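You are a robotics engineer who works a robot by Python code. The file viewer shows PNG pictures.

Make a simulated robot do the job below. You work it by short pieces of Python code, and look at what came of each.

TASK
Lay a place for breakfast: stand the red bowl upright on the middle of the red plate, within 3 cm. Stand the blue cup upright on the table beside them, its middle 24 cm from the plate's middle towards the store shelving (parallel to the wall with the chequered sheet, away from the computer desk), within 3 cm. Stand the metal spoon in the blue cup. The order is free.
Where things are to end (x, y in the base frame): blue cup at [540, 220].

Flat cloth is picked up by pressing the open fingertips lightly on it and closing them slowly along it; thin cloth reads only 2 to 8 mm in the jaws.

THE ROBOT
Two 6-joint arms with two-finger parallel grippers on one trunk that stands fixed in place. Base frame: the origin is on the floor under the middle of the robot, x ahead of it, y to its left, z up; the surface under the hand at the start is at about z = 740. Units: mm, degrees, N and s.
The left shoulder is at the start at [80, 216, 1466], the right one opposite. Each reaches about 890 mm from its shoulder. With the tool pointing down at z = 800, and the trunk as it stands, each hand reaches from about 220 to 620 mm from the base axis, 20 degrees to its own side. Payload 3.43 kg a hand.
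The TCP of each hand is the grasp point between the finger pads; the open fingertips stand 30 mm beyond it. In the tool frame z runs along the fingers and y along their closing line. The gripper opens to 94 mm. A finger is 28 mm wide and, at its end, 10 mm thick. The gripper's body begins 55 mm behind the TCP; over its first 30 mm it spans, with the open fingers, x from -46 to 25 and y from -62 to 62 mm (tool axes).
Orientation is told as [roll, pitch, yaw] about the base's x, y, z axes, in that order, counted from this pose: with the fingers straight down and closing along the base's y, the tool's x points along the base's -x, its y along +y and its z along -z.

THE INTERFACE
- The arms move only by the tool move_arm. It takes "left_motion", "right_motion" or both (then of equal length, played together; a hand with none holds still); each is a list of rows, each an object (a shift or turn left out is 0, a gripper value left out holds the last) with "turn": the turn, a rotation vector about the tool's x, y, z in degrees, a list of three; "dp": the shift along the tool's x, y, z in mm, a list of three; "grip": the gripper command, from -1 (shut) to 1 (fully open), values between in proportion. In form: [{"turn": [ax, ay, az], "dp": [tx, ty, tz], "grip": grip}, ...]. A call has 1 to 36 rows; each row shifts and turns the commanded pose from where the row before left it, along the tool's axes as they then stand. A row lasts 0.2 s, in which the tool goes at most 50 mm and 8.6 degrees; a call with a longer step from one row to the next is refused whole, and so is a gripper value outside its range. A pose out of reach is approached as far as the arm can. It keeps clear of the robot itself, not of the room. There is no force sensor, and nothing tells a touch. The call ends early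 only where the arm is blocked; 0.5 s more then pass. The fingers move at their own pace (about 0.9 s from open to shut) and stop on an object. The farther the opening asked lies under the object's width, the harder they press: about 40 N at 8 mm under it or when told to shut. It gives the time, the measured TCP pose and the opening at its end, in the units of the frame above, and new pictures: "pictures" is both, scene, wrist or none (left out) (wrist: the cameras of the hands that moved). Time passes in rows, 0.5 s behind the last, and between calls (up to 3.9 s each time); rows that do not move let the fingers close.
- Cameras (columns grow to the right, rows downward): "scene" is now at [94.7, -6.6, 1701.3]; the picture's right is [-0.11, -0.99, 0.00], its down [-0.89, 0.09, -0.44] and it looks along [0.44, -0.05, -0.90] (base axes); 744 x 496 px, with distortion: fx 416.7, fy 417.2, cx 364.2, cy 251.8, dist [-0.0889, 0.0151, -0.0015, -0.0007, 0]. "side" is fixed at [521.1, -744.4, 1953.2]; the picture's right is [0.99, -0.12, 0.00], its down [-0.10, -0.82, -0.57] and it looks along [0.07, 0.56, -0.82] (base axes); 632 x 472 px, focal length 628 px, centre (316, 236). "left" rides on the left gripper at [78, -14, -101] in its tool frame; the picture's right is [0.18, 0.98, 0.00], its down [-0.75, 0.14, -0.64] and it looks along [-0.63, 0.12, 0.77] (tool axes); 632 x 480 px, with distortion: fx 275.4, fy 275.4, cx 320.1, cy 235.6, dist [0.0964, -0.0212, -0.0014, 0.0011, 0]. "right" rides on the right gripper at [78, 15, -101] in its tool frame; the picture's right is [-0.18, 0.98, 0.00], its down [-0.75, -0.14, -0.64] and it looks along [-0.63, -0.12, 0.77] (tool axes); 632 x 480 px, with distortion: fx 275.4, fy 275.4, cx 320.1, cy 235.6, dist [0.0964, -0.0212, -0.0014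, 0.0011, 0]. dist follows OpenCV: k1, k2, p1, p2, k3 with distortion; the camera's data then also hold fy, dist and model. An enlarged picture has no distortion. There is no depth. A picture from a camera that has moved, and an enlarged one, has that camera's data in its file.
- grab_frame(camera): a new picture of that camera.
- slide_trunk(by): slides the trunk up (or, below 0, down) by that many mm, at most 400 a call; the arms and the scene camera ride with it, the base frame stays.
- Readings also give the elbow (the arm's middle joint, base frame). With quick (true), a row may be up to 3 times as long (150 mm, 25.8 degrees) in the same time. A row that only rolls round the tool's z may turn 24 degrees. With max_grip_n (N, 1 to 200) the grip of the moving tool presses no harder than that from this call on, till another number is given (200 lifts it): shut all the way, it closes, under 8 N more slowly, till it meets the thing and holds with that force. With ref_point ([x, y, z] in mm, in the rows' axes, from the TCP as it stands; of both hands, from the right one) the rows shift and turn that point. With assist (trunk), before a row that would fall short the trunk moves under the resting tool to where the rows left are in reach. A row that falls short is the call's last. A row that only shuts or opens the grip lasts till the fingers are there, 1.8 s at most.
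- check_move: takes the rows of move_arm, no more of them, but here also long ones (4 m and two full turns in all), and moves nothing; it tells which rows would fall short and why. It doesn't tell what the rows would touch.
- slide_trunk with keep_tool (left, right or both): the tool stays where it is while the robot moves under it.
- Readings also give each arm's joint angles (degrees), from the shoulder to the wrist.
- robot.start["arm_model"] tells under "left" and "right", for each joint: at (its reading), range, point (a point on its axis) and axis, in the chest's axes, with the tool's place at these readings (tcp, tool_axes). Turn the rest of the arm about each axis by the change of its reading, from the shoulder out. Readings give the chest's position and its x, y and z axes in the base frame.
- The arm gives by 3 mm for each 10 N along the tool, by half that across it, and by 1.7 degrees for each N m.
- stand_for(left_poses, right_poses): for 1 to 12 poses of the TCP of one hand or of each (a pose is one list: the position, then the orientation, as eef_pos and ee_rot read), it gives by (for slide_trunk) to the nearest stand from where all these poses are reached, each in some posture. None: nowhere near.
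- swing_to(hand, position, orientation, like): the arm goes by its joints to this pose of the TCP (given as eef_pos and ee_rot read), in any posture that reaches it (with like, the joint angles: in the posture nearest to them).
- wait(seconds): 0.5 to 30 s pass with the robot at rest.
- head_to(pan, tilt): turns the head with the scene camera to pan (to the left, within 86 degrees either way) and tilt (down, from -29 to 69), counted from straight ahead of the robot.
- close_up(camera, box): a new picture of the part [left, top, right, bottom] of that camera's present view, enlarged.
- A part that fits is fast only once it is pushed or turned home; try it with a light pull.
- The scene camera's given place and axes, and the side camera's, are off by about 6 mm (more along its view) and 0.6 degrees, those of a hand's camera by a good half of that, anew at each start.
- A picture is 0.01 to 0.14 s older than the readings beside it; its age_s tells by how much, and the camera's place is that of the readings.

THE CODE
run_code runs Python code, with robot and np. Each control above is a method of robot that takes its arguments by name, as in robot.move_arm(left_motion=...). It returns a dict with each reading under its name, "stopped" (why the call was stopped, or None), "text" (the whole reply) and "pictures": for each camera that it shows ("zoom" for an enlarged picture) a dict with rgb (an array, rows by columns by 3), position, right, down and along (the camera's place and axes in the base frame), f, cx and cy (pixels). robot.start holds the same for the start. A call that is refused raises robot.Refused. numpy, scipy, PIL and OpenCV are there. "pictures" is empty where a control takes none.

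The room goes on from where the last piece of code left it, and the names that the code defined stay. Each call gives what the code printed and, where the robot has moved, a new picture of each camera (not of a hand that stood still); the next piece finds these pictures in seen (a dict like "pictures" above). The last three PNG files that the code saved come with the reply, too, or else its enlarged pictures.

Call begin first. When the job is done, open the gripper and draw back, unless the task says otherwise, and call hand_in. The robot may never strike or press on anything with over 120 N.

Request:
begin()

```text
The code runs in /workdir/runs/start0.
time: 0.0
left_eef_pos: [420.1, 600.9, 999.8]
left_ee_rot: [-0.1, 0.0, 0.0]
left_grip_width: 93.8
left_joint angles: [48.6, 27.0, 0.0, 77.8, 0.0, -104.8, -48.6]
left_elbow: [207.7, 362.5, 1159.2]
right_eef_pos: [598.3, -205.0, 1020.9]
right_ee_rot: [-0.1, -0.1, 0.1]
right_grip_width: 94.2
right_joint angles: [-1.1, 28.3, 0.0, 79.6, -0.1, -107.7, 1.2]
right_elbow: [284.5, -212.1, 1164.6]
trunk travel left (down, up): [-797.0, 43.0]
chest position: [0.3, 0.9, 1466.0]
chest axes: [[1.0, 0.0, -0.0003], [0.0, 1.0, -0.0001], [0.0003, 0.0001, 1.0]]
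head pan, tilt: [-6.1, 64.0]
at 0 s; pictures: scene, right, left, side
```

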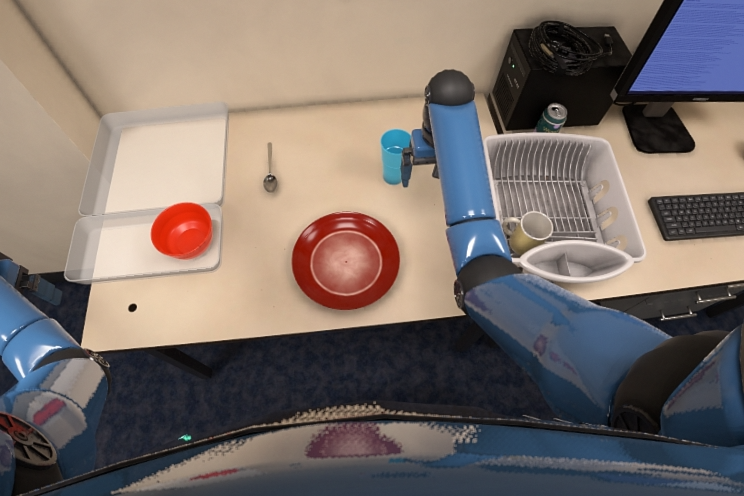

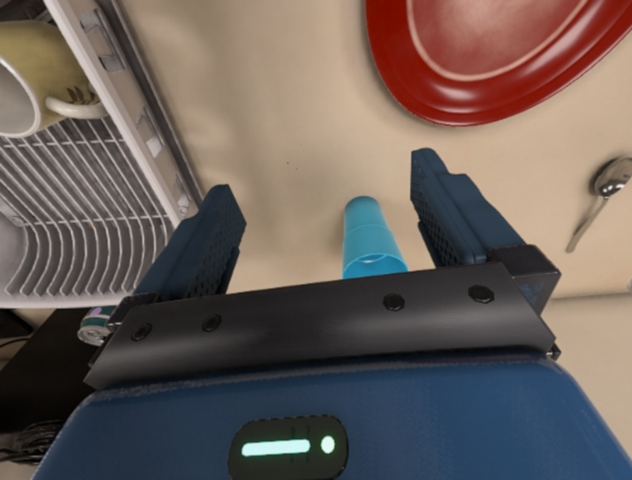

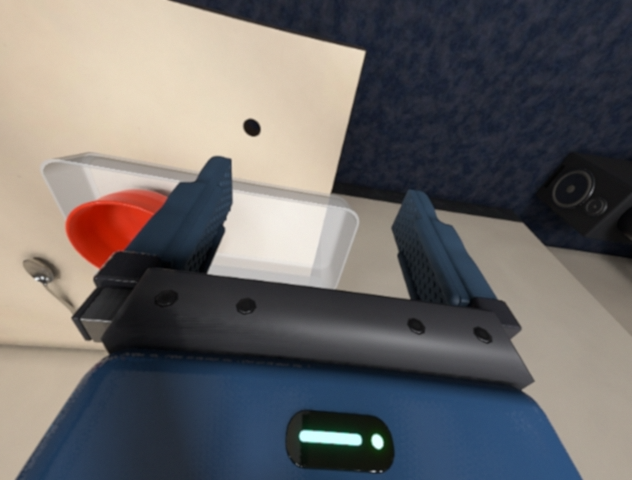

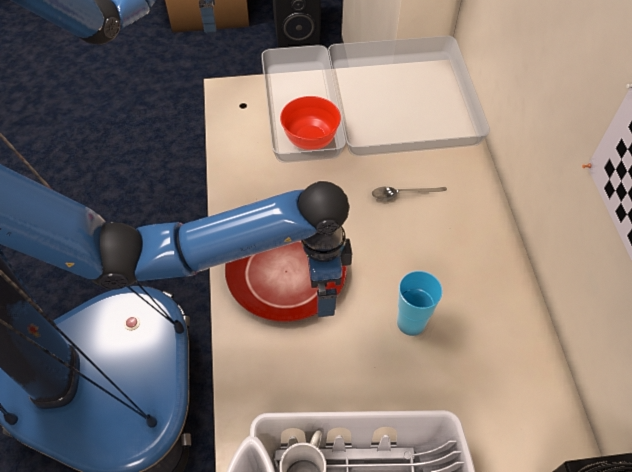

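```python
import json
print(robot.start.keys())
for k,v in robot.start.items():
    if k not in ('pictures','text'): print(k, v)
for c,p in robot.start['pictures'].items():
    print(c,{k:v for k,v in p.items() if k!='rgb'})
r=robot.close_up(camera='side',box=[360,240,480,350])
print(r['text'])
r=robot.close_up(camera='side',box=[250,60,380,180])
r=robot.close_up(camera='side',box=[350,150,470,240])
```

```text
dict_keys(['stopped', 'text', 'time', 'left_eef_pos', 'left_ee_rot', 'left_grip_width', 'left_joint angles', 'left_elbow', 'right_eef_pos', 'right_ee_rot', 'right_grip_width', 'right_joint angles', 'right_elbow', 'trunk travel left (down, up)', 'chest position', 'chest axes', 'head pan, tilt', 'pictures', 'arm_model'])
stopped None
time 0.0
left_eef_pos [420.1, 600.9, 999.8]
left_ee_rot [-0.1, 0.0, 0.0]
left_grip_width 93.8
left_joint angles [48.6, 27.0, 0.0, 77.8, 0.0, -104.8, -48.6]
left_elbow [207.7, 362.5, 1159.2]
right_eef_pos [598.3, -205.0, 1020.9]
right_ee_rot [-0.1, -0.1, 0.1]
right_grip_width 94.2
right_joint angles [-1.1, 28.3, 0.0, 79.6, -0.1, -107.7, 1.2]
right_elbow [284.5, -212.1, 1164.6]
trunk travel left (down, up) [-797.0, 43.0]
chest position [0.3, 0.9, 1466.0]
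chest axes [[1.0, 0.0, -0.0003], [0.0, 1.0, -0.0001], [0.0003, 0.0001, 1.0]]
head pan, tilt [-6.1, 64.0]
arm_model {'left': {'at': [48.63, 26.98, 0.0, 77.85, 0.0, -104.83, -48.63], 'range': [[-107.0, 107.0], [-66.0, 124.0], [0.0, 0.0], [2.0, 147.0], [-164.0, 164.0], [-115.0, 115.0], [-172.0, 172.0]], 'point': [[79.6, 215.5, 102.1], [79.6, 215.5, 0.2], [112.3, 252.5, -96.6], [210.2, 363.7, -305.9], [281.4, 444.5, -315.6], [419.3, 601.2, -260.3], [419.3, 601.2, -330.3]], 'axis': [[-0.0003, -0.0001, 1.0], [0.7505, -0.6609, 0.0001], [0.0, 0.0, 0.0], [0.7505, -0.6609, 0.0001], [-0.6388, -0.7255, -0.2562], [0.7505, -0.6609, 0.0001], [-0.0002, -0.0001, 1.0]], 'slides': [False, False, False, False, False, False, False], 'tcp': [419.4, 601.2, -465.3], 'tool_axes': [[-1.0, 0.0, -0.0002], [0.0, 1.0, 0.0001], [0.0002, 0.0001, -1.0]]}, 'right': {'at': [-1.13, 28.29, 0.0, 79.59, -0.07, -107.7, 1.15], 'range': [[-107.0, 107.0], [-66.0, 124.0], [0.0, 0.0], [2.0, 147.0], [-164.0, 164.0], [-115.0, 115.0], [-172.0, 172.0]], 'point': [[79.6, -215.8, 102.1], [79.6, -215.8, 0.2], [131.2, -214.7, -95.5], [284.0, -211.7, -301.3], [392.1, -209.5, -305.3], [597.5, -205.5, -239.0], [597.8, -205.6, -309.0]], 'axis': [[0.0003, 0.0001, -1.0], [0.0198, -0.9998, -0.0001], [0.0, 0.0, 0.0], [0.0198, -0.9998, -0.0001], [0.9514, 0.0188, 0.3073], [0.0194, -0.9998, 0.0011], [0.0034, -0.001, -1.0]], 'slides': [False, False, False, False, False, False, False], 'tcp': [598.2, -205.7, -444.0], 'tool_axes': [[-1.0, 0.0007, -0.0034], [0.0007, 1.0, -0.001], [0.0034, -0.001, -1.0]]}}
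scene {'position': array([  94.7,   -6.6, 1701.3]), 'right': array([-1.057e-01, -9.944e-01,  1.000e-04]), 'down': array([-0.8935,  0.0949, -0.4389]), 'along': array([ 0.4364, -0.0465, -0.8985]), 'f': 416.7, 'cx': 364.2, 'cy': 251.8, 'fy': 417.2, 'dist': array([-0.0889,  0.0151, -0.0015, -0.0007,  0.    ]), 'model': 'radial', 'age_s': 0.031}
right {'position': array([ 521.5, -191.3, 1120.9]), 'right': array([ 0.1841,  0.9829, -0.0017]), 'down': array([ 0.7512, -0.1396,  0.6451]), 'along': array([ 0.6339, -0.12  , -0.7641]), 'f': 275.4, 'cx': 320.1, 'cy': 235.6, 'fy': 275.4, 'dist': array([ 0.0964, -0.0212, -0.0014,  0.0011,  0.    ]), 'model': 'radial', 'age_s': 0.034}
left {'position': array([ 343.2,  585.6, 1101.4]), 'right': array([-1.834e-01,  9.830e-01, -1.000e-04]), 'down': array([0.7539, 0.1407, 0.6418]), 'along': array([ 0.6309,  0.1176, -0.7669]), 'f': 275.4, 'cx': 320.1, 'cy': 235.6, 'fy': 275.4, 'dist': array([ 0.0964, -0.0212, -0.0014,  0.0011,  0.    ]), 'model': 'radial', 'age_s': 0.023}
side {'position': array([ 521.1, -744.4, 1953.2]), 'right': array([ 0.9929, -0.119 ,  0.    ]), 'down': array([-0.0981, -0.8188, -0.5656]), 'along': array([ 0.0673,  0.5616, -0.8247]), 'f': 628.3, 'cx': 316.0, 'cy': 236.0, 'age_s': 0.063}
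4.29 times; it has an f, cx and cy of its own
at 0 s; pictures: 002_zoom.png, 003_zoom.png, 004_zoom.png
```

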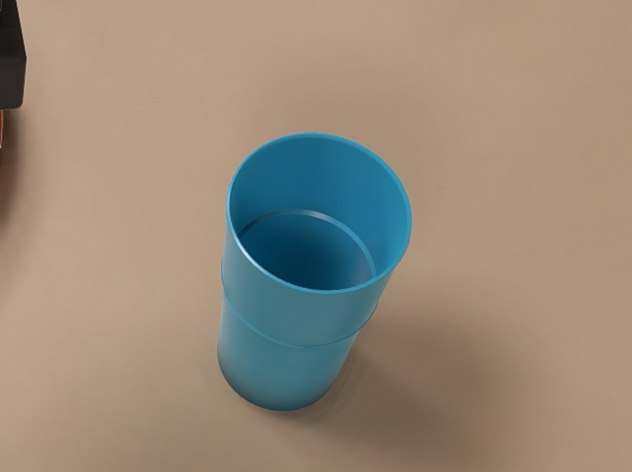

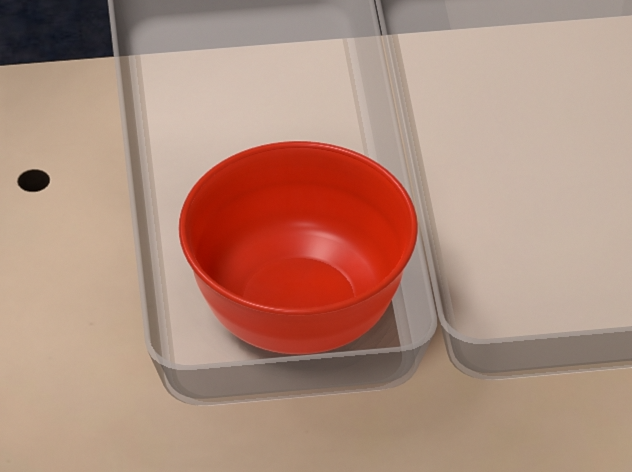

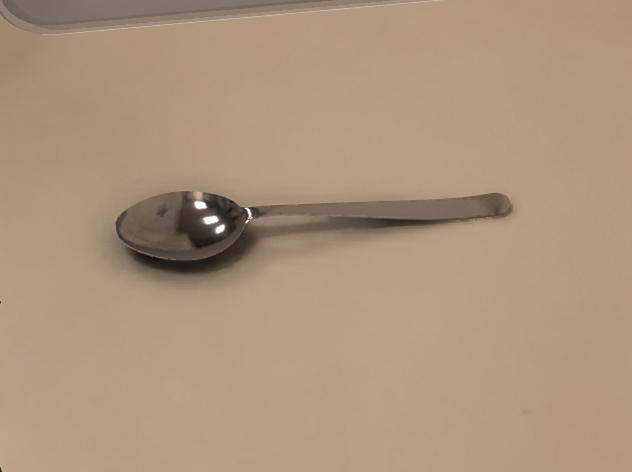

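```python
import cv2
from PIL import Image
from scipy.spatial.transform import Rotation as Rot
from scipy.optimize import least_squares
np.set_printoptions(precision=1,suppress=True)
def Kd(c):
    K=np.array([[c['f'],0,c['cx']],[0,c.get('fy',c['f']),c['cy']],[0,0,1.]])
    d=np.array(c.get('dist',np.zeros(5)),float)
    return K,d
def camR(c):
    return np.array([c['right'],c['down'],c['along']],float)
def ray(c,u,v):
    K,d=Kd(c)
    n=cv2.undistortPointsIter(np.array([[[u,v]]],float),K,d,None,None,(3,100,1e-9))[0,0]
    r=camR(c).T@np.array([n[0],n[1],1.]); return r/np.linalg.norm(r)
def onz(c,u,v,z):
    r=ray(c,u,v);p=np.array(c['position'],float);return p+r*(z-p[2])/r[2]
def proj(c,P):
    P=np.atleast_2d(np.array(P,float));K,d=Kd(c)
    Q=(P-c['position'])@camR(c).T
    return cv2.projectPoints(Q,np.zeros(3),np.zeros(3),K,d)[0][:,0]
def tri(obs):
    A=np.zeros((3,3));b=np.zeros(3)
    for c,u,v in obs:
        r=ray(c,u,v);M=np.eye(3)-np.outer(r,r);A+=M;b+=M@c['position']
    P=np.linalg.solve(A,b)
    return P,[np.linalg.norm(np.cross(P-c['position'],ray(c,u,v))) for c,u,v in obs]
Z={}
def zoom(name,cam,box):
    r=robot.close_up(camera=cam,box=box);Z[name]=r['pictures']['zoom'];return Z[name]
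zoom('s_cup','side',[360,240,480,350]);zoom('s_bowl','side',[250,60,380,180]);zoom('s_spoon','side',[350,150,470,240])
zoom('c_bowl','scene',[120,180,250,280]);zoom('c_spoon','scene',[220,125,320,205]);zoom('c_plate','scene',[270,195,430,325])
print({k:v for k,v in Z['c_bowl'].items() if k!='rgb'})
```

```text
{'position': array([  94.7,   -6.6, 1701.3]), 'right': array([-0.1, -1. ,  0. ]), 'down': array([-0.9,  0.1, -0.4]), 'along': array([ 0.4, -0. , -0.9]), 'f': 2021.9, 'cx': 1262.3, 'cy': 358.2, 'age_s': 0.031}
at 0 s; pictures: 008_zoom.png, 009_zoom.png, 010_zoom.png
```

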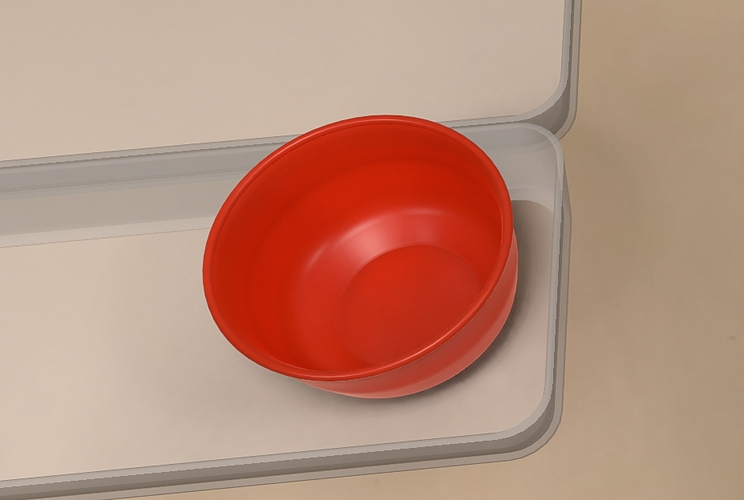

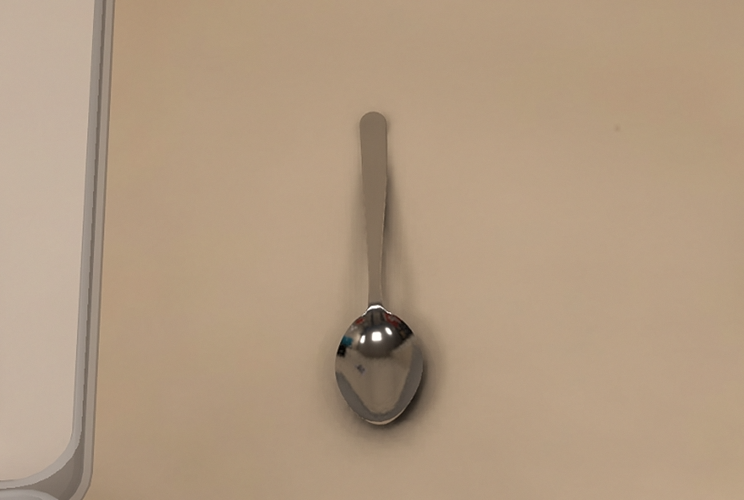

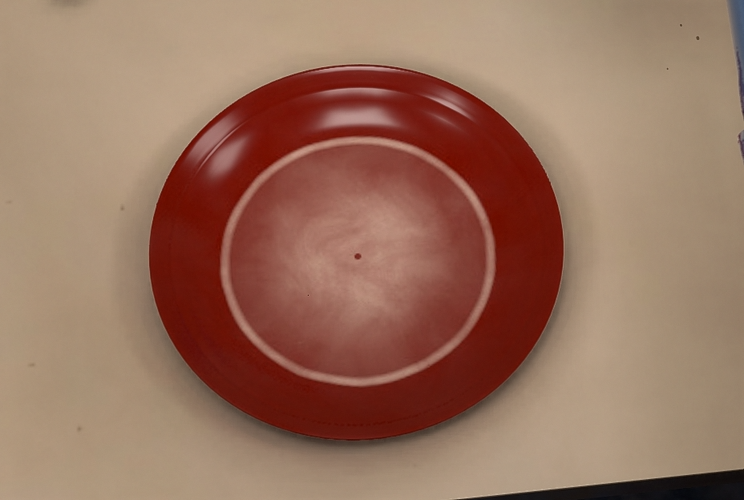

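```python
S=robot.start['pictures']
zoom('s_plate','side',[215,215,365,330])
zoom('c_cup','scene',[350,115,450,195])
print('spoon handle end',tri([(Z['c_spoon'],373,112),(Z['s_spoon'],513,205)]))
print('spoon tip',tri([(Z['c_spoon'],380,424),(Z['s_spoon'],116,226)]))
print('spoon neck',tri([(Z['c_spoon'],376,306),(Z['s_spoon'],249,214)]))
print('hole',tri([(S['scene'],132.5,307.5),(S['side'],243,105.5)]))
print('plate c',onz(Z['c_plate'],358,256,745))
for p in [(85,353),(465,316),(230,111),(480,93)]: print(onz(S['scene'],*p,740))
```

```text
spoon handle end (array([961.1, 187.6, 731.3]), [np.float64(1.5293632152778809), np.float64(1.5293632152778196)])
spoon tip (array([767.6, 183.2, 747.9]), [np.float64(3.0767238280717657), np.float64(3.076723828071869)])
spoon neck (array([831.2, 183.6, 748.5]), [np.float64(1.7653707394191416), np.float64(1.76537073941925)])
hole (array([472. , 533.3, 738.4]), [np.float64(2.5774770979762747), np.float64(2.5774770979765242)])
plate c [536.3  -8.  745. ]
[363.8 635.2 740. ]
[ 365.1 -279.4  740. ]
[1094.4  310.6  740. ]
[1088.3 -488.5  740. ]
at 0 s; pictures: 011_zoom.png, 012_zoom.png
```

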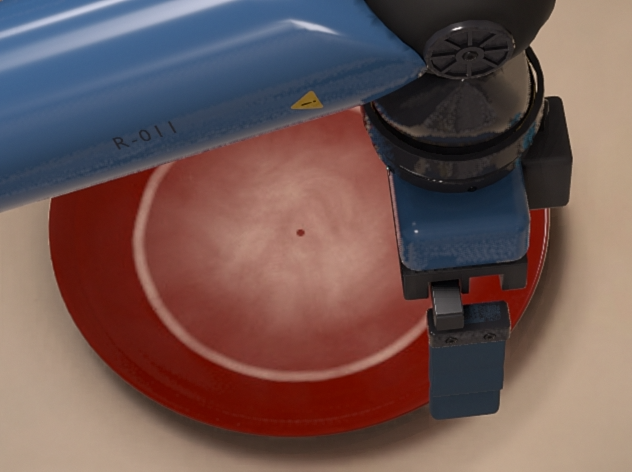

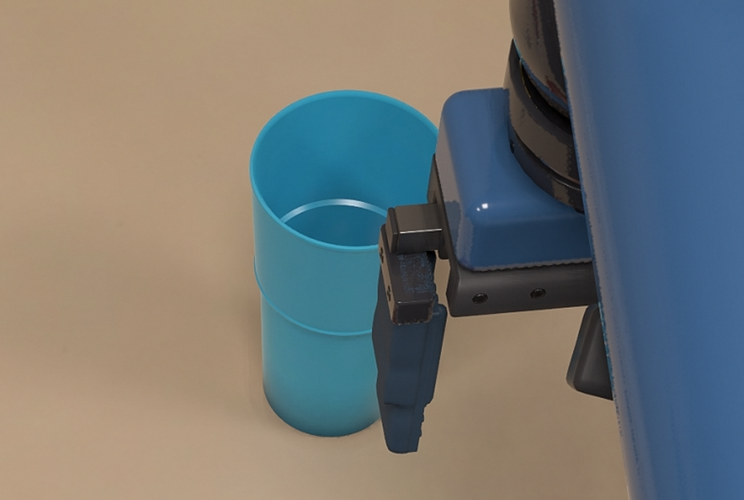

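```python
print('plate c',tri([(Z['c_plate'],358,256),(Z['s_plate'],300.5,232.5)]))
def fitcirc(obs,x0):
    def res(x):
        out=[]
        for c,pts in obs:
            for u,v in pts:
                P=onz(c,u,v,x[2]);out.append(np.hypot(P[0]-x[0],P[1]-x[1])-x[3])
        return out
    s=least_squares(res,x0);return s.x,np.round(np.abs(s.fun).max(),1)
print('cup rim',fitcirc([(Z['s_cup'],[(227,205),(315,132),(412,222),(330,294),(260,148),(385,165),(250,262),(390,270)]),(Z['c_cup'],[(250,172),(340,90),(280,110),(410,110),(280,226),(345,251)])],[750,-150,890,40]))
print('bowl rim',fitcirc([(Z['s_bowl'],[(179,228),(298,141),(418,226),(300,314),(220,163),(380,165),(215,289),(385,288)]),(Z['c_bowl'],[(203,277),(385,115),(514,215),(320,380),(260,164),(475,143),(455,328),(235,345)])],[600,400,810,70]))
print('plate rim',fitcirc([(Z['s_plate'],[(49,230),(300,436),(100,345),(180,408),(400,421),(549,240)]),(Z['c_plate'],[(149,252),(360,65),(564,250),(355,439),(210,122),(505,122),(210,385),(505,380)])],[540,0,760,130]))
for z in (740,745):
  print('cup base', [onz(Z['s_cup'],*p,z) for p in [(218,355),(282,411),(335,385)]],[onz(Z['c_cup'],*p,z) for p in [(263,385),(330,436),(378,420)]])
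print(robot.stand_for(left_poses=[[860,185,770,0,0,0]]))
```

```text
plate c (array([540.8,  -7.2, 738.4]), [np.float64(1.5336672095710326), np.float64(1.5336672095710768)])
cup rim (array([ 796.8, -163.1,  877.5,   41.7]), np.float64(2.0))
bowl rim (array([642.2, 395.6, 810.7,  76.7]), np.float64(4.1))
plate rim (array([542.3,  -6.9, 757.9, 134.4]), np.float64(4.0))
cup base [array([ 765.7, -162.3,  740. ]), array([ 791.1, -196. ,  740. ]), array([ 820.1, -185.3,  740. ])] [array([ 791.5, -133.4,  740. ]), array([ 760.2, -160.2,  740. ]), array([ 766.7, -183.1,  740. ])]
cup base [array([ 764.7, -164.7,  745. ]), array([ 790. , -198.3,  745. ]), array([ 818.8, -187.6,  745. ])] [array([ 787.9, -132.8,  745. ]), array([ 756.8, -159.4,  745. ]), array([ 763.2, -182.2,  745. ])]
{'stopped': None, 'text': 'by: None', 'by': None, 'pictures': {}}
at 0 s; pictures: scene, side
```

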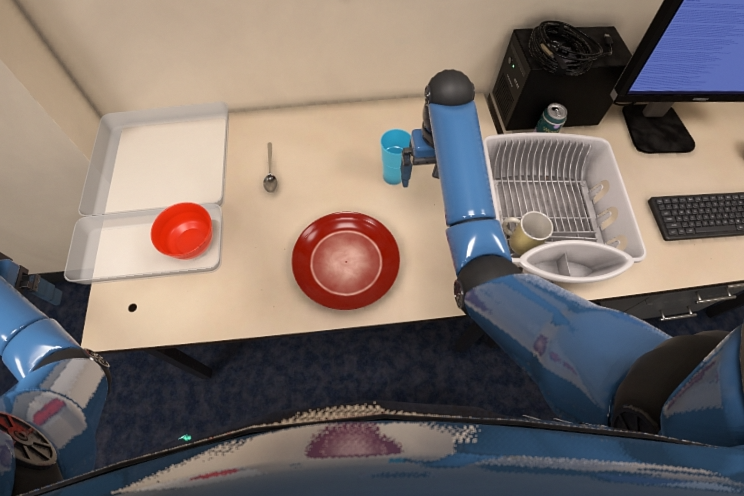

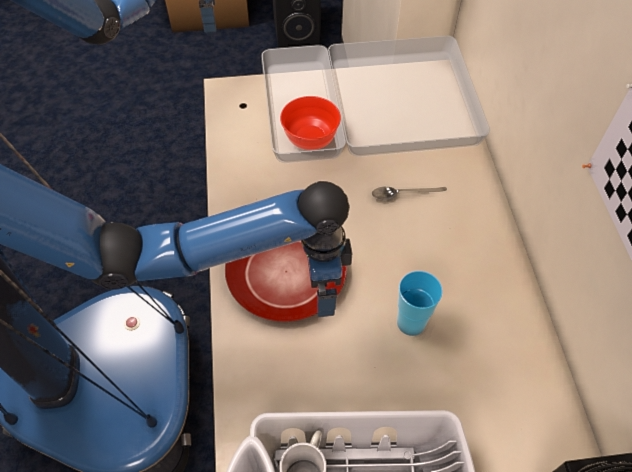

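```python
R0=np.diag([-1.,1,-1])
def RR(rpy): return Rot.from_euler('xyz',rpy,degrees=True).as_matrix()@R0
def rpy(R): return Rot.from_matrix(R@R0).as_euler('xyz',degrees=True)
AM=robot.start['arm_model']
ST=dict(robot.start)
def upd(r):
    for k,v in r.items():
        if k not in('pictures',): ST[k]=v
    return r
def fk(h,q,cz):
    m=AM[h];T=np.eye(4);pts=[]
    for i in range(7):
        p=np.array(m['point'][i]);a=np.array(m['axis'][i])
        pts.append(T[:3,:3]@p+T[:3,3])
        if np.linalg.norm(a)<.5: continue
        R=Rot.from_rotvec(a/np.linalg.norm(a)*np.radians(q[i]-m['at'][i])).as_matrix()
        M=np.eye(4);M[:3,:3]=R;M[:3,3]=p-R@p;T=T@M
    o=np.array([0.3,0.9,cz])
    return T[:3,:3]@np.array(m['tcp'])+T[:3,3]+o, T[:3,:3]@np.array(m['tool_axes']).T, np.array(pts)+o
def ik(h,p,R,cz,q0=None):
    m=AM[h];idx=[0,1,3,4,5,6]
    q0=np.array(ST[h+'_joint angles'] if q0 is None else q0,float)
    lo=np.array([m['range'][i][0] for i in idx]);hi=np.array([m['range'][i][1] for i in idx]);lo[2]=13
    def full(x):
        q=np.zeros(7);q[idx]=x;return q
    def res(x):
        P,Q,_=fk(h,full(x),cz)
        return np.r_[P-p,200*Rot.from_matrix(Q@R.T).as_rotvec()]
    s=least_squares(res,np.clip(q0[idx],lo+.1,hi-.1),bounds=(lo,hi))
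    q=full(s.x);return q,np.linalg.norm(s.fun),fk(h,q,cz)[2]
def tst(h,p,o,cz):
    q,e,pts=ik(h,np.array(p,float),RR(o) if np.ndim(o)==1 else o,cz)
    print(h,p,o if np.ndim(o)==1 else rpy(o),cz,'q',q,'err %.1f'%e,'elbow',pts[3],'wrist',pts[5])
def pose(h): return np.array(ST[h+'_eef_pos'],float),RR(ST[h+'_ee_rot'])
def rows_to(p0,Ra,p1,Rb,step=30,astep=6,grip=None,ease=True):
    p1=np.array(p1,float)
    rv=Rot.from_matrix(Ra.T@Rb).as_rotvec()
    n=int(max(1,np.ceil(np.linalg.norm(p1-p0)/step),np.ceil(np.degrees(np.linalg.norm(rv))/astep)))
    w=np.ones(n)
    if ease and n>=2: w=np.r_[0.35,0.65,np.ones(n-2),0.65,0.35]
    w=w/w.sum();out=[];R=Ra.copy()
    for k in w:
        row={'dp':(R.T@((p1-p0)*k)).tolist(),'turn':np.degrees(rv*k).tolist()}
        if grip is not None: row['grip']=grip
        out.append(row);R=R@Rot.from_rotvec(rv*k).as_matrix()
    return out
def show(h=None):
    for x in ([h] if h else ['left','right']):
        print(x,ST[x+'_eef_pos'],ST[x+'_ee_rot'],'w',ST[x+'_grip_width'],'q',ST[x+'_joint angles'],'elb',ST[x+'_elbow'],'chest',ST['chest position'][2],'stop',ST['stopped'])
def go(h,p=None,o=None,step=30,astep=6,grip=None,check=True,**kw):
    p0,Ra=pose(h)
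    p=p0 if p is None else np.array(p,float)
    Rb=Ra if o is None else (RR(o) if np.ndim(o)==1 else o)
    rows=rows_to(p0,Ra,p,Rb,step,astep,grip)
    for i in range(0,len(rows),36):
        r=upd(robot.move_arm(**{h+'_motion':rows[i:i+36]},**kw))
        if r['stopped']: 
            show(h);print(r['text']);raise RuntimeError('stopped')
    show(h)
    e=np.linalg.norm(pose(h)[0]-p)
    if e>8: print(r['text']);raise RuntimeError('off by %.1f'%e)
    return r
def grip(h,g,**kw):
    r=upd(robot.move_arm(**{h+'_motion':[{'grip':g}]},**kw));show(h);return r
def gw(w): return w/47.-1
for cz in (1300,1250,1200):
    tst('left',[642,468,795],[0,0,0],cz);tst('left',[642,468,900],[0,0,0],cz);tst('left',[540,65,795],[0,0,0],cz);tst('left',[540,65,900],[0,0,0],cz)
for cz in (1150,1100,1050):
    tst('left',[845,185,775],[0,-35,0],cz)
    tst('left',[530,220,775],[0,-35,0],cz)
    tst('left',[620,220,770],[0,20,0],cz)
for cz in (1300,1250,1200,1100):
    tst('right',[797,-163,855],[0,-55,4],cz);tst('right',[540,225,855],[0,-55,44],cz)
```

```text
left [642, 468, 795] [0, 0, 0] 1300 q [ 24.1  57.9   0.   13.    0.  -70.8 -24.1] err 0.8 elbow [ 378.1  349.9 1139.1] wrist [ 641.   467.6 1000.3]
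left [642, 468, 900] [0, 0, 0] 1300 q [ 24.1  48.6   0.   51.    0.  -99.6 -24.1] err 0.0 elbow [ 350.5  337.5 1088.5] wrist [ 641.9  468.  1105. ]
left [540, 65, 795] [0, 0, 0] 1300 q [ -18.2   21.2    0.    79.8    0.  -101.    18.2] err 0.0 elbow [237.2 164.7 975.7] wrist [ 539.9   65.  1000. ]
left [540, 65, 900] [0, 0, 0] 1300 q [ -18.2   23.8    0.    93.7    0.  -115.    18.2] err 12.0 elbow [251.4 160.  983.8] wrist [ 535.    66.6 1097.8]
left [642, 468, 795] [0, 0, 0] 1250 q [ 24.1  49.3   0.   39.8   0.  -89.1 -24.1] err 0.0 elbow [ 352.7  338.5 1041.8] wrist [ 641.9  468.  1000. ]
left [642, 468, 900] [0, 0, 0] 1250 q [  24.1   50.     0.    57.3    0.  -107.3  -24.1] err 0.0 elbow [ 355.2  339.6 1045.9] wrist [ 641.9  468.  1105. ]
left [540, 65, 795] [0, 0, 0] 1250 q [ -18.2   22.4    0.    87.     0.  -109.4   18.2] err 0.0 elbow [243.8 162.5 929.3] wrist [ 539.9   65.  1000. ]
left [540, 65, 900] [0, 0, 0] 1250 q [ -18.2   23.9    0.   100.     0.  -115.    18.2] err 40.1 elbow [251.8 159.9 934. ] wrist [ 521.7   71.  1080.6]
left [642, 468, 795] [0, 0, 0] 1200 q [ 24.1  48.6   0.   50.2   0.  -98.7 -24.1] err 0.0 elbow [350.4 337.4 988.3] wrist [ 641.9  468.  1000. ]
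left [642, 468, 900] [0, 0, 0] 1200 q [  24.1   52.6    0.    61.3    0.  -114.   -24.1] err 0.0 elbow [ 363.4  343.3 1009.8] wrist [ 641.9  468.  1105. ]
left [540, 65, 795] [0, 0, 0] 1200 q [ -18.2   23.9    0.    93.     0.  -115.    18.2] err 9.1 elbow [251.4 160.  883.8] wrist [536.3  66.2 994.6]
left [540, 65, 900] [0, 0, 0] 1200 q [ -18.2   24.6    0.   105.7    0.  -115.    18.2] err 66.7 elbow [255.1 158.8 886. ] wrist [ 507.9   75.5 1063.1]
left [845, 185, 775] [0, -35, 0] 1150 q [ -2.8  61.    0.   24.   -2.1 -50.1   3.6] err 0.0 elbow [ 414.6  200.2 1007.2] wrist [727.4 185.  942.9]
left [530, 220, 775] [0, -35, 0] 1150 q [  0.6   2.3   0.  122.9   0.4 -90.3  -0.5] err 0.0 elbow [131.8 217.  789.6] wrist [412.4 220.  942.9]
left [620, 220, 770] [0, 20, 0] 1150 q [   0.3   54.4    0.    38.7   -0.1 -115.    -0.4] err 22.6 elbow [396.1 218.3 969.3] wrist [715.2 220.2 949.5]
left [845, 185, 775] [0, -35, 0] 1100 q [ -2.8  58.5   0.   38.1  -1.8 -61.7   3.1] err 0.0 elbow [408.  200.5 942.8] wrist [727.4 185.  942.9]
left [530, 220, 775] [0, -35, 0] 1100 q [  0.6   7.    0.  127.8   0.4 -99.9  -0.4] err 0.0 elbow [161.2 217.3 745.1] wrist [412.4 220.  942.9]
left [620, 220, 770] [0, 20, 0] 1100 q [   0.3   66.7    0.    21.2   -0.1 -115.    -0.4] err 40.3 elbow [427.5 218.4 991.3] wrist [743.6 220.3 943.1]
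left [845, 185, 775] [0, -35, 0] 1050 q [ -2.8  59.7   0.   44.8  -1.7 -69.5   2.9] err 0.0 elbow [411.  200.3 899.2] wrist [727.4 185.  942.9]
left [530, 220, 775] [0, -35, 0] 1050 q [   0.6   13.1    0.   131.5    0.4 -109.6   -0.4] err 0.0 elbow [198.1 217.7 705.6] wrist [412.4 220.  942.9]
left [620, 220, 770] [0, 20, 0] 1050 q [   0.3   74.7    0.    13.    -0.1 -115.    -0.4] err 49.7 elbow [439.2 218.5 990.2] wrist [755.  220.4 940.4]
right [797, -163, 855] [0, -55, 4] 1300 q [ -4.2  34.4   0.   53.4  -0.3 -32.8   0.3] err 0.0 elbow [ 314.5 -197.7 1022. ] wrist [ 629.5 -174.7  972.6]
right [540, 225, 855] [0, -55, 44] 1300 q [-43.6  18.3   0.   79.2   0.5 -42.5  -0.6] err 0.0 elbow [ 187.8 -112.2  967.8] wrist [419.2 108.3 972.6]
right [797, -163, 855] [0, -55, 4] 1250 q [ -4.2  33.6   0.   63.7  -0.2 -42.3   0.3] err 0.0 elbow [ 310.7 -198.   968.8] wrist [ 629.5 -174.7  972.6]
right [540, 225, 855] [0, -55, 44] 1250 q [-43.6  19.    0.   87.1   0.4 -51.2  -0.5] err 0.0 elbow [ 190.9 -109.2  919.8] wrist [419.2 108.3 972.6]
right [797, -163, 855] [0, -55, 4] 1200 q [ -4.2  34.4   0.   71.3  -0.2 -50.7   0.2] err 0.0 elbow [ 314.6 -197.7  922.2] wrist [ 629.5 -174.7  972.6]
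right [540, 225, 855] [0, -55, 44] 1200 q [-43.6  20.9   0.   93.5   0.4 -59.4  -0.4] err 0.0 elbow [ 198.8 -101.7  875. ] wrist [419.2 108.3 972.6]
right [797, -163, 855] [0, -55, 4] 1100 q [ -4.2  39.4   0.   81.1  -0.2 -65.5   0.2] err 0.0 elbow [ 337.8 -196.   843.6] wrist [ 629.5 -174.7  972.6]
right [540, 225, 855] [0, -55, 44] 1100 q [-43.6  27.8   0.  102.2   0.3 -75.   -0.3] err 0.0 elbow [225.9 -75.9 796.8] wrist [419.2 108.3 972.6]
at 0 s; pictures: none, as the robot has not moved
```

```python
tst('right',[620,-270,1330],[0,-70,-5],1466)
go('right',[620,-270,1330],[0,-70,-5],step=40,astep=7)
go('left',[540,470,1150],[0,-10,0],step=40)
r=upd(robot.slide_trunk(by=-180));show()
```

```text
right [620, -270, 1330] [0, -70, -5] 1466 q [  6.3  20.8   0.  130.1   1.2 -80.9  -0.6] err 0.0 elbow [ 242.4 -232.7 1140.7] wrist [ 428.1 -253.2 1400.1]
right [619.3, -270.2, 1327.2] [-0.3, -70.2, -4.9] w 94.2 q [6.1, 20.4, 0.0, 130.4, 0.8, -80.6, -0.5] elb [241.4, -232.4, 1137.7] chest 1466.0 stop None
left [490.9, 524.3, 1087.0] [0.3, -5.9, 0.1] w 93.8 q [38.4, 28.1, 0.0, 92.1, 3.8, -115.3, -36.5] elb [236.5, 342.7, 1165.4] chest 1466.0 stop None
time: 4.6
left_eef_pos: [490.9, 524.3, 1087.0]
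left_ee_rot: [0.3, -5.9, 0.1]
left_grip_width: 93.8
left_joint angles: [38.4, 28.1, 0.0, 92.1, 3.8, -115.3, -36.5]
left_elbow: [236.5, 342.7, 1165.4]
left hand out of reach, approached as far as the arm can: row 5 (row 5: joint 5 at its end (1 is at the shoulder); short by 20.0 mm and 1.0 degrees)
right_eef_pos: [619.3, -270.1, 1326.7]
right_ee_rot: [-0.3, -70.0, -4.9]
right_grip_width: 94.2
right_joint angles: [6.1, 20.4, 0.0, 130.4, 0.8, -80.6, -0.5]
right_elbow: [241.4, -232.4, 1137.7]
left joints allow a turn about the tool's z of: [130.0, -200.0]
trunk travel left (down, up): [-797.0, 43.0]
chest position: [0.3, 1.0, 1466.0]
chest axes: [[1.0, 0.0001, -0.0003], [-0.0001, 1.0, -0.0002], [0.0003, 0.0002, 1.0]]
head pan, tilt: [-6.1, 64.0]
Traceback (most recent call last):
  File "code6", line 4, in <module>
    go('left',[540,470,1150],[0,-10,0],step=40)
    ~~^^^^^^^^^^^^^^^^^^^^^^^^^^^^^^^^^^^^^^^^^
  File "code5", line 62, in go
    if e>8: print(r['text']);raise RuntimeError('off by %.1f'%e)
                             ^^^^^^^^^^^^^^^^^^^^^^^^^^^^^^^^^^^
RuntimeError: off by 96.6
at 5 s; pictures: scene, right, left, side
```

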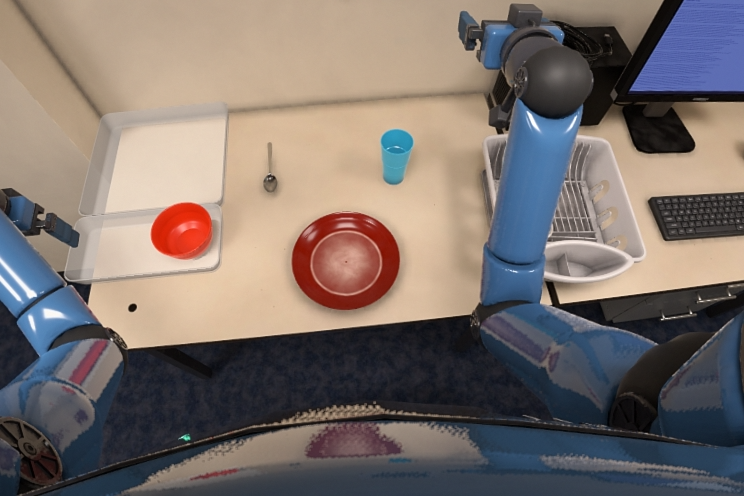

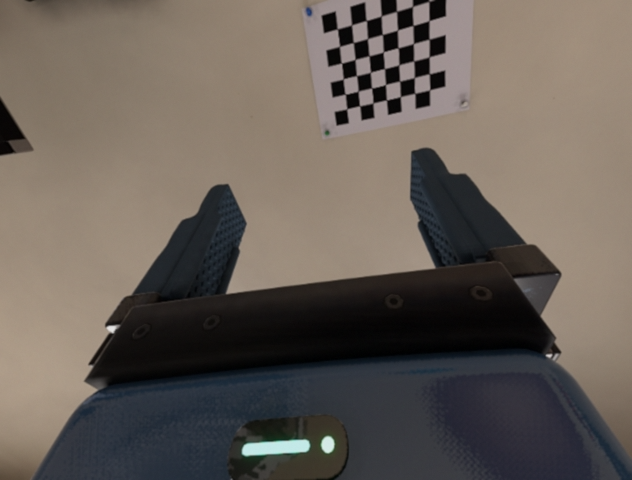

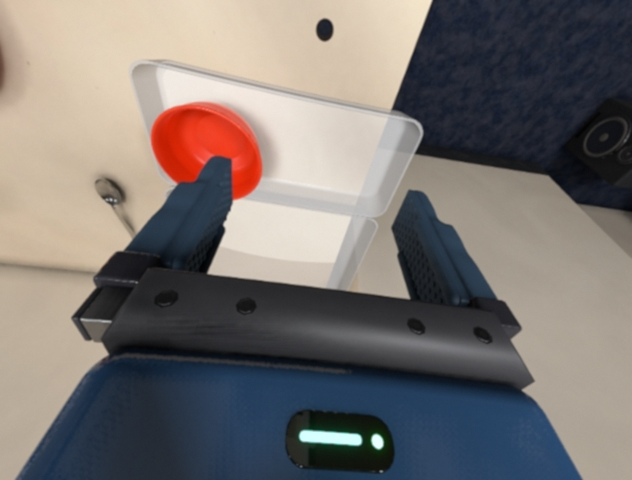

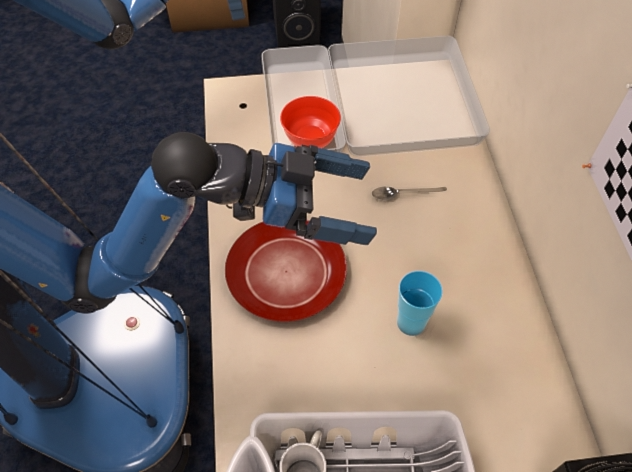

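```python
p0,Ra=pose('left')
rows=rows_to(p0,Ra,[560,450,1090],RR([0,-20,0]))
r=robot.check_move(left_motion=rows);print(r)
```

```text
{'stopped': None, 'text': 'every row is in reach', 'every row is in reach': '', 'pictures': {}}
at 5 s; pictures: scene, side
```

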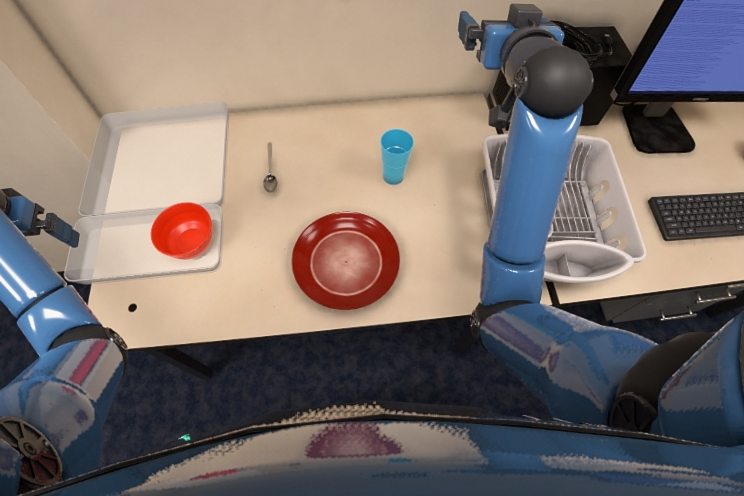

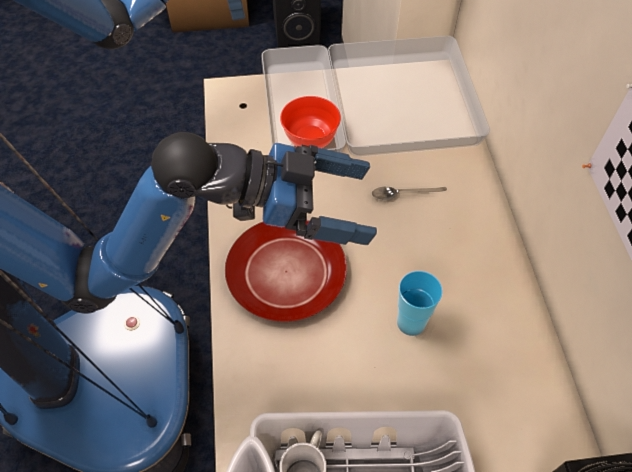

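```python
def go(h,p=None,o=None,step=30,astep=6,grip=None,tol=8,**kw):
    p0,Ra=pose(h)
    p=p0 if p is None else np.array(p,float)
    Rb=Ra if o is None else (RR(o) if np.ndim(o)==1 else o)
    rows=rows_to(p0,Ra,p,Rb,step,astep,grip)
    for i in range(0,len(rows),36):
        c=robot.check_move(**{h+'_motion':rows[i:i+36]})
        if 'every row is in reach' not in c['text']:
            print(c['text']);raise RuntimeError('reach')
        r=upd(robot.move_arm(**{h+'_motion':rows[i:i+36]},**kw))
        if r['stopped']: 
            show(h);print(r['text']);raise RuntimeError('stopped')
    show(h)
    e=np.linalg.norm(pose(h)[0]-p)
    if e>tol: print(r['text']);raise RuntimeError('off by %.1f'%e)
    return r
go('left',[600,440,1110],[0,-15,0])
r=upd(robot.slide_trunk(by=-180));show()
go('left',[640,440,910],[0,0,0])
```

```text
left [600.3, 439.9, 1108.7] [-0.2, -15.0, -0.1] w 93.8 q [25.8, 32.4, 0.0, 87.9, 6.9, -106.6, -23.1] elb [286.5, 312.9, 1180.4] chest 1466.0 stop None
left [599.0, 440.8, 929.8] [-0.2, -15.1, -0.1] w 93.8 q [25.8, 32.4, 0.0, 87.9, 7.0, -106.6, -23.1] elb [283.2, 315.1, 999.9] chest 1286.4 stop None
right [618.6, -268.7, 1148.3] [-0.4, -70.1, -4.9] w 94.2 q [6.0, 20.4, 0.0, 130.3, 0.7, -80.5, -0.5] elb [240.1, -234.7, 958.6] chest 1286.4 stop None
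left [641.4, 440.9, 910.4] [0.1, 0.1, 0.1] w 93.8 q [21.7, 46.6, 0.0, 59.3, -0.2, -105.9, -21.6] elb [347.6, 320.7, 1066.9] chest 1286.3 stop None
at 11 s; pictures: scene, right, left, side
```

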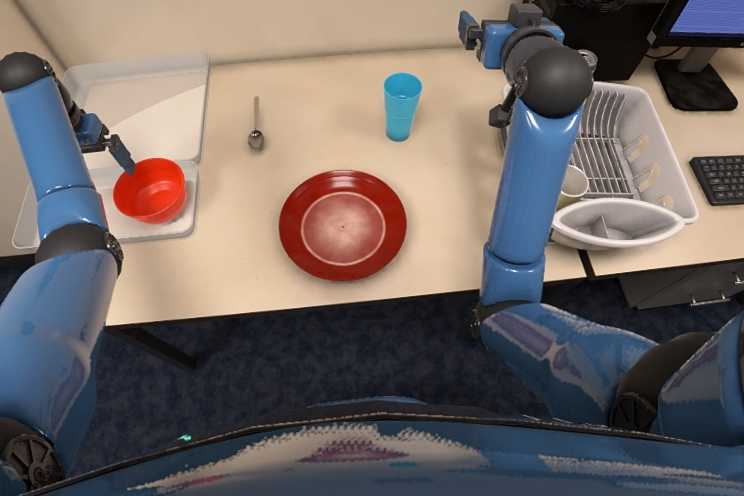

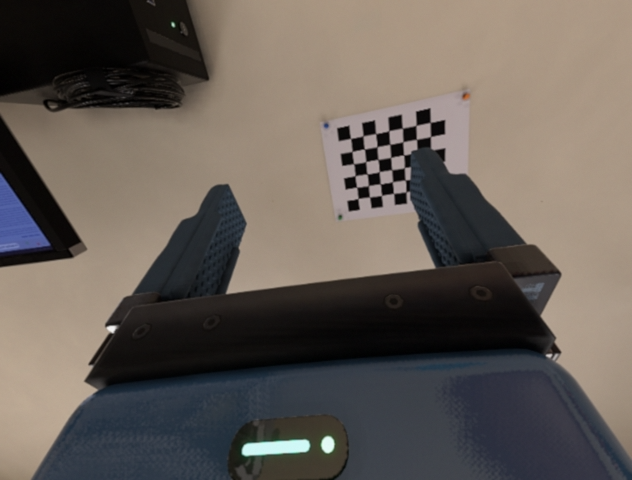

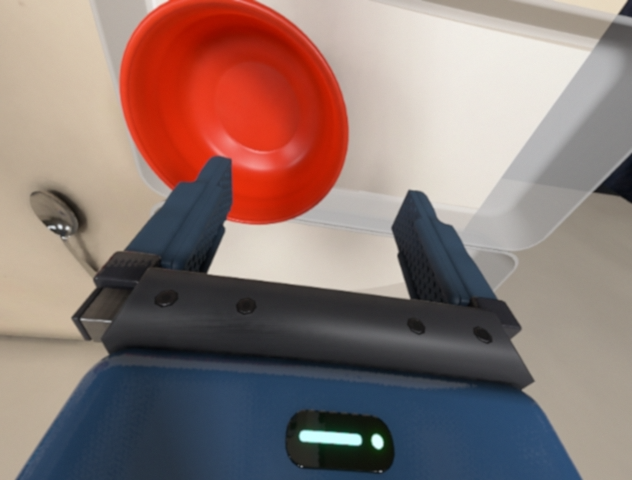

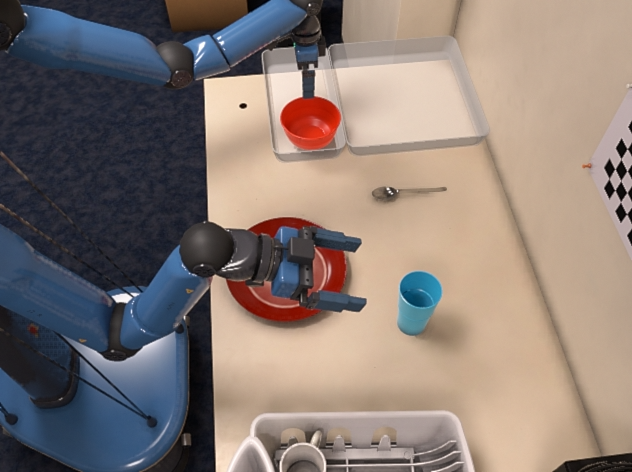

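```python
L1=seen['left'];C1=seen['scene']
def circ(c,r,z,n=72):
    t=np.linspace(0,2*np.pi,n);return np.c_[c[0]+r*np.cos(t),c[1]+r*np.sin(t),np.full(n,z)]
def over(c,curves,fn,sc=1):
    im=np.ascontiguousarray(c['rgb']).copy()
    if sc!=1: im=cv2.resize(im,None,fx=sc,fy=sc,interpolation=cv2.INTER_CUBIC)
    for cu in curves:
        for p in proj(c,cu): cv2.circle(im,tuple(np.round((p+.5)*sc-.5).astype(int).tolist()),1,(0,255,0),-1)
    Image.fromarray(im).save(fn)
oL=(L1,[(120,85),(349,125),(265,224),(130,40),(160,8),(285,18),(325,62),(335,178),(300,213),(150,163)])
oS=(Z['s_bowl'],[(179,228),(298,141),(418,226),(300,314),(220,163),(380,165),(215,289),(385,288)])
oC=(Z['c_bowl'],[(203,277),(385,115),(514,215),(320,380),(260,164),(475,143),(455,328),(235,345)])
for o in ([oL,oS],[oL,oC],[oL,oS,oC]): print(fitcirc(o,[640,400,810,75]))
b,_=fitcirc([oL,oS,oC],[640,400,810,75])
over(L1,[circ(b,b[3],b[2]),circ(b,33,745)],'a.png')
over(Z['s_bowl'],[circ(b,b[3],b[2]),circ(b,66,b[2]-30),circ(b,55,b[2]-52)],'b.png')
over(Z['c_bowl'],[circ(b,b[3],b[2]),circ(b,66,b[2]-30),circ(b,55,b[2]-52)],'c.png')
```

```text
(array([644.8, 386.1, 820.9,  73.6]), np.float64(4.8))
(array([641.7, 387.8, 817.1,  73.8]), np.float64(8.6))
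(array([642. , 388.4, 818. ,  74.5]), np.float64(8.7))
at 11 s; pictures: a.png, b.png, c.png
```

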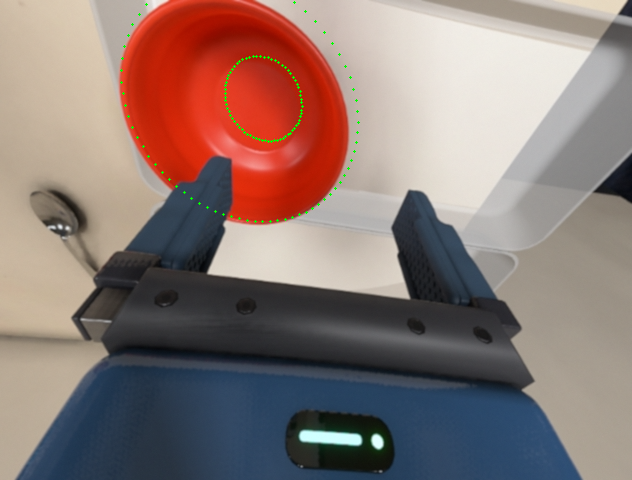

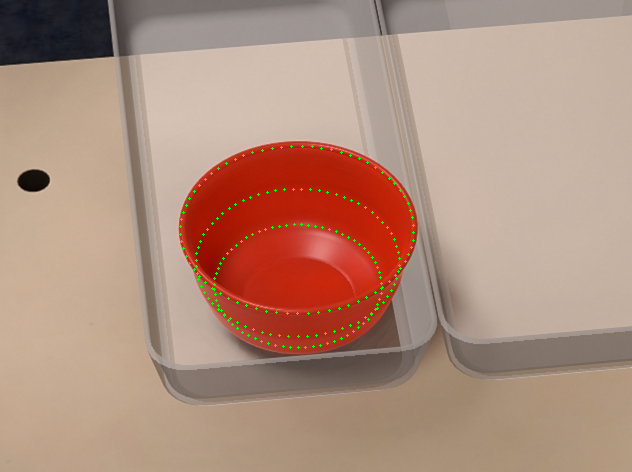

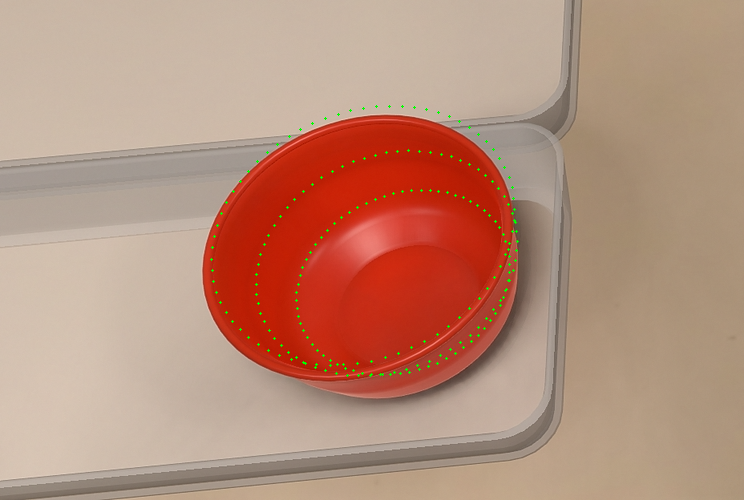

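```python
r=go('left',[600,400,900],[0,5,0] if False else [0,0,0],pictures='wrist');L2=r['pictures']['left']
r=go('left',[610,465,880],[0,0,0],pictures='wrist');L3=r['pictures']['left']
Image.fromarray(L2['rgb']).save('a.png');Image.fromarray(L3['rgb']).save('b.png')
```

```text
left [600.1, 398.9, 899.9] [0.2, -0.1, 0.1] w 93.8 q [19.3, 36.1, 0.0, 76.7, -0.2, -112.7, -19.2] elb [311.9, 293.4, 1013.9] chest 1286.3 stop None
left [608.5, 467.9, 878.4] [-0.2, -0.1, -0.4] w 93.8 q [25.4, 41.9, 0.0, 62.4, 0.2, -104.3, -25.6] elb [327.9, 327.5, 1040.7] chest 1286.3 stop None
at 13 s; pictures: scene, left, side, a.png, b.png
```

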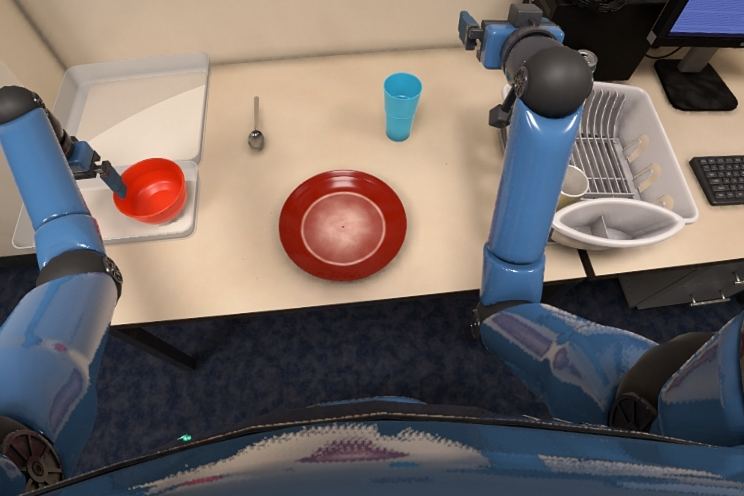

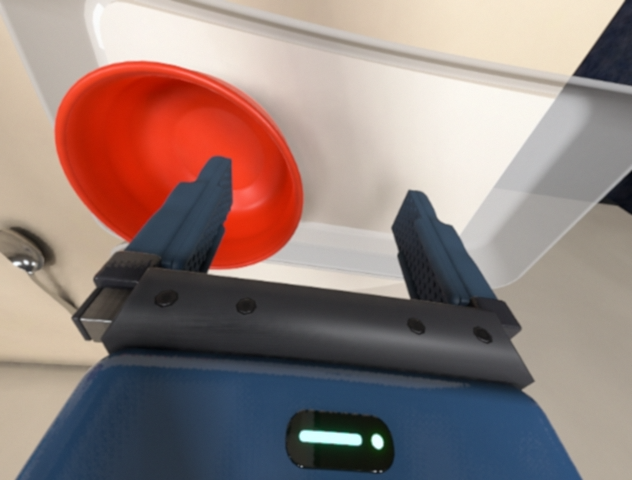

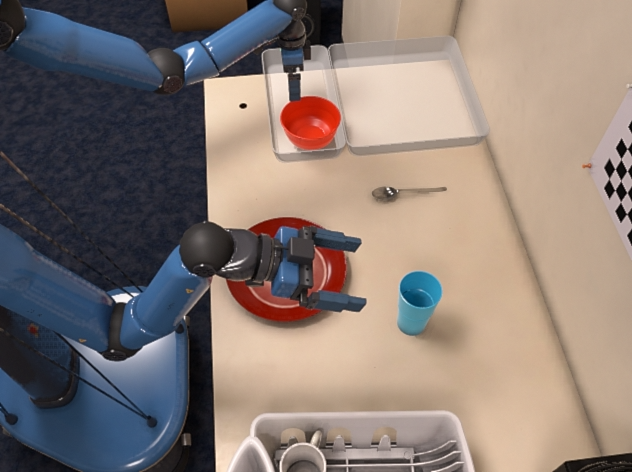

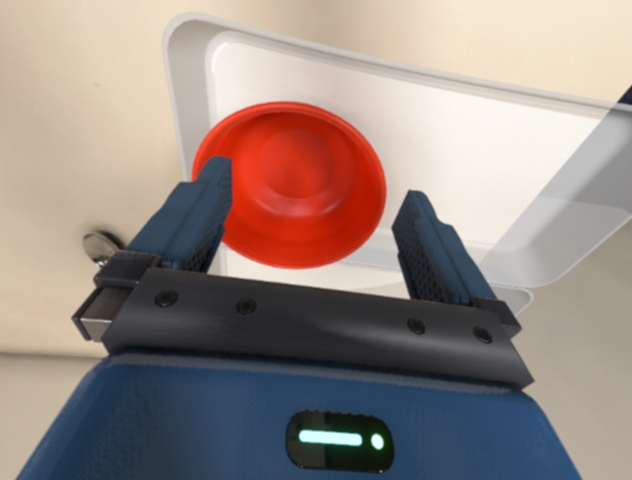

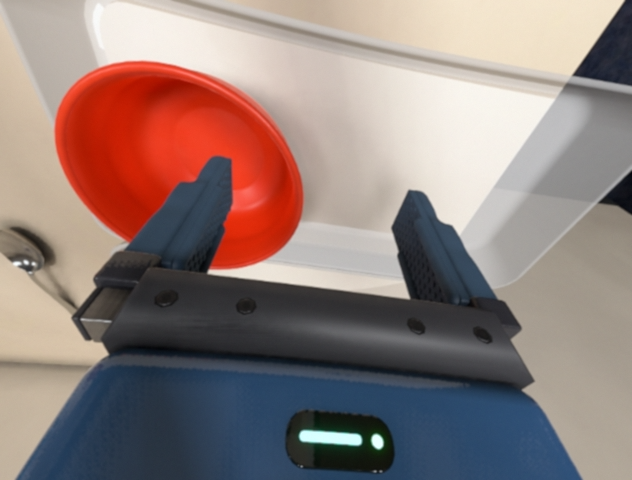

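```python
def redpts(c):
    im=c['rgb'].astype(int)
    m=((im[...,0]-im[...,1]>95)).astype(np.uint8)
    cs,_=cv2.findContours(m,cv2.RETR_EXTERNAL,cv2.CHAIN_APPROX_NONE);k=max(cs,key=cv2.contourArea)[:,0]
    br=cv2.erode(im[...,0].astype(np.uint8),np.ones((9,9),np.uint8))
    return np.array([p for p in k[::4] if br[p[1],p[0]]>130 and p[1]>3])
def fitpix(obs,x0,fixz=None):
    def res(x):
        out=[]
        for c,pts in obs:
            cu=proj(c,circ(x,x[3],x[2] if fixz is None else fixz,721))
            pts=np.array(pts,float)
            a=cu[:-1];d=cu[1:]-a
            i=np.linalg.norm(pts[:,None]-a[None],axis=2).argmin(1)
            t=d[i]/np.linalg.norm(d[i],axis=1)[:,None];w=pts-a[i]
            out+=list(t[:,0]*w[:,1]-t[:,1]*w[:,0])
        return np.array(out)
    s=least_squares(res,x0,loss='soft_l1',diff_step=1e-5);return s.x,np.round(np.sqrt(np.mean(s.fun**2)),2)
obs=[(c,redpts(c)) for c in (L1,L2,L3)]
b,e=fitpix(obs,[642,390,812,75]);print(b,e)
for o in ([obs[0],obs[1]],[obs[0],obs[2]],[obs[1],obs[2]]): print(fitpix(o,b))
print(fitpix([oS],b,fixz=b[2]),fitpix([oC],b,fixz=b[2]))
over(L3,[circ(b,b[3],b[2])],'a.png')
```

```text
[649.1 383.2 812.1  75. ] 1.12
(array([649.7, 383.2, 811.8,  75. ]), np.float64(0.47))
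(array([650.5, 382.3, 809.3,  76.1]), np.float64(1.11))
(array([648.2, 383.6, 813.2,  74.6]), np.float64(1.08))
(array([644. , 395.9, 816.1,  77. ]), np.float64(0.49)) (array([638.9, 392.6, 812.1,  76.2]), np.float64(1.44))
at 13 s; pictures: a.png
```

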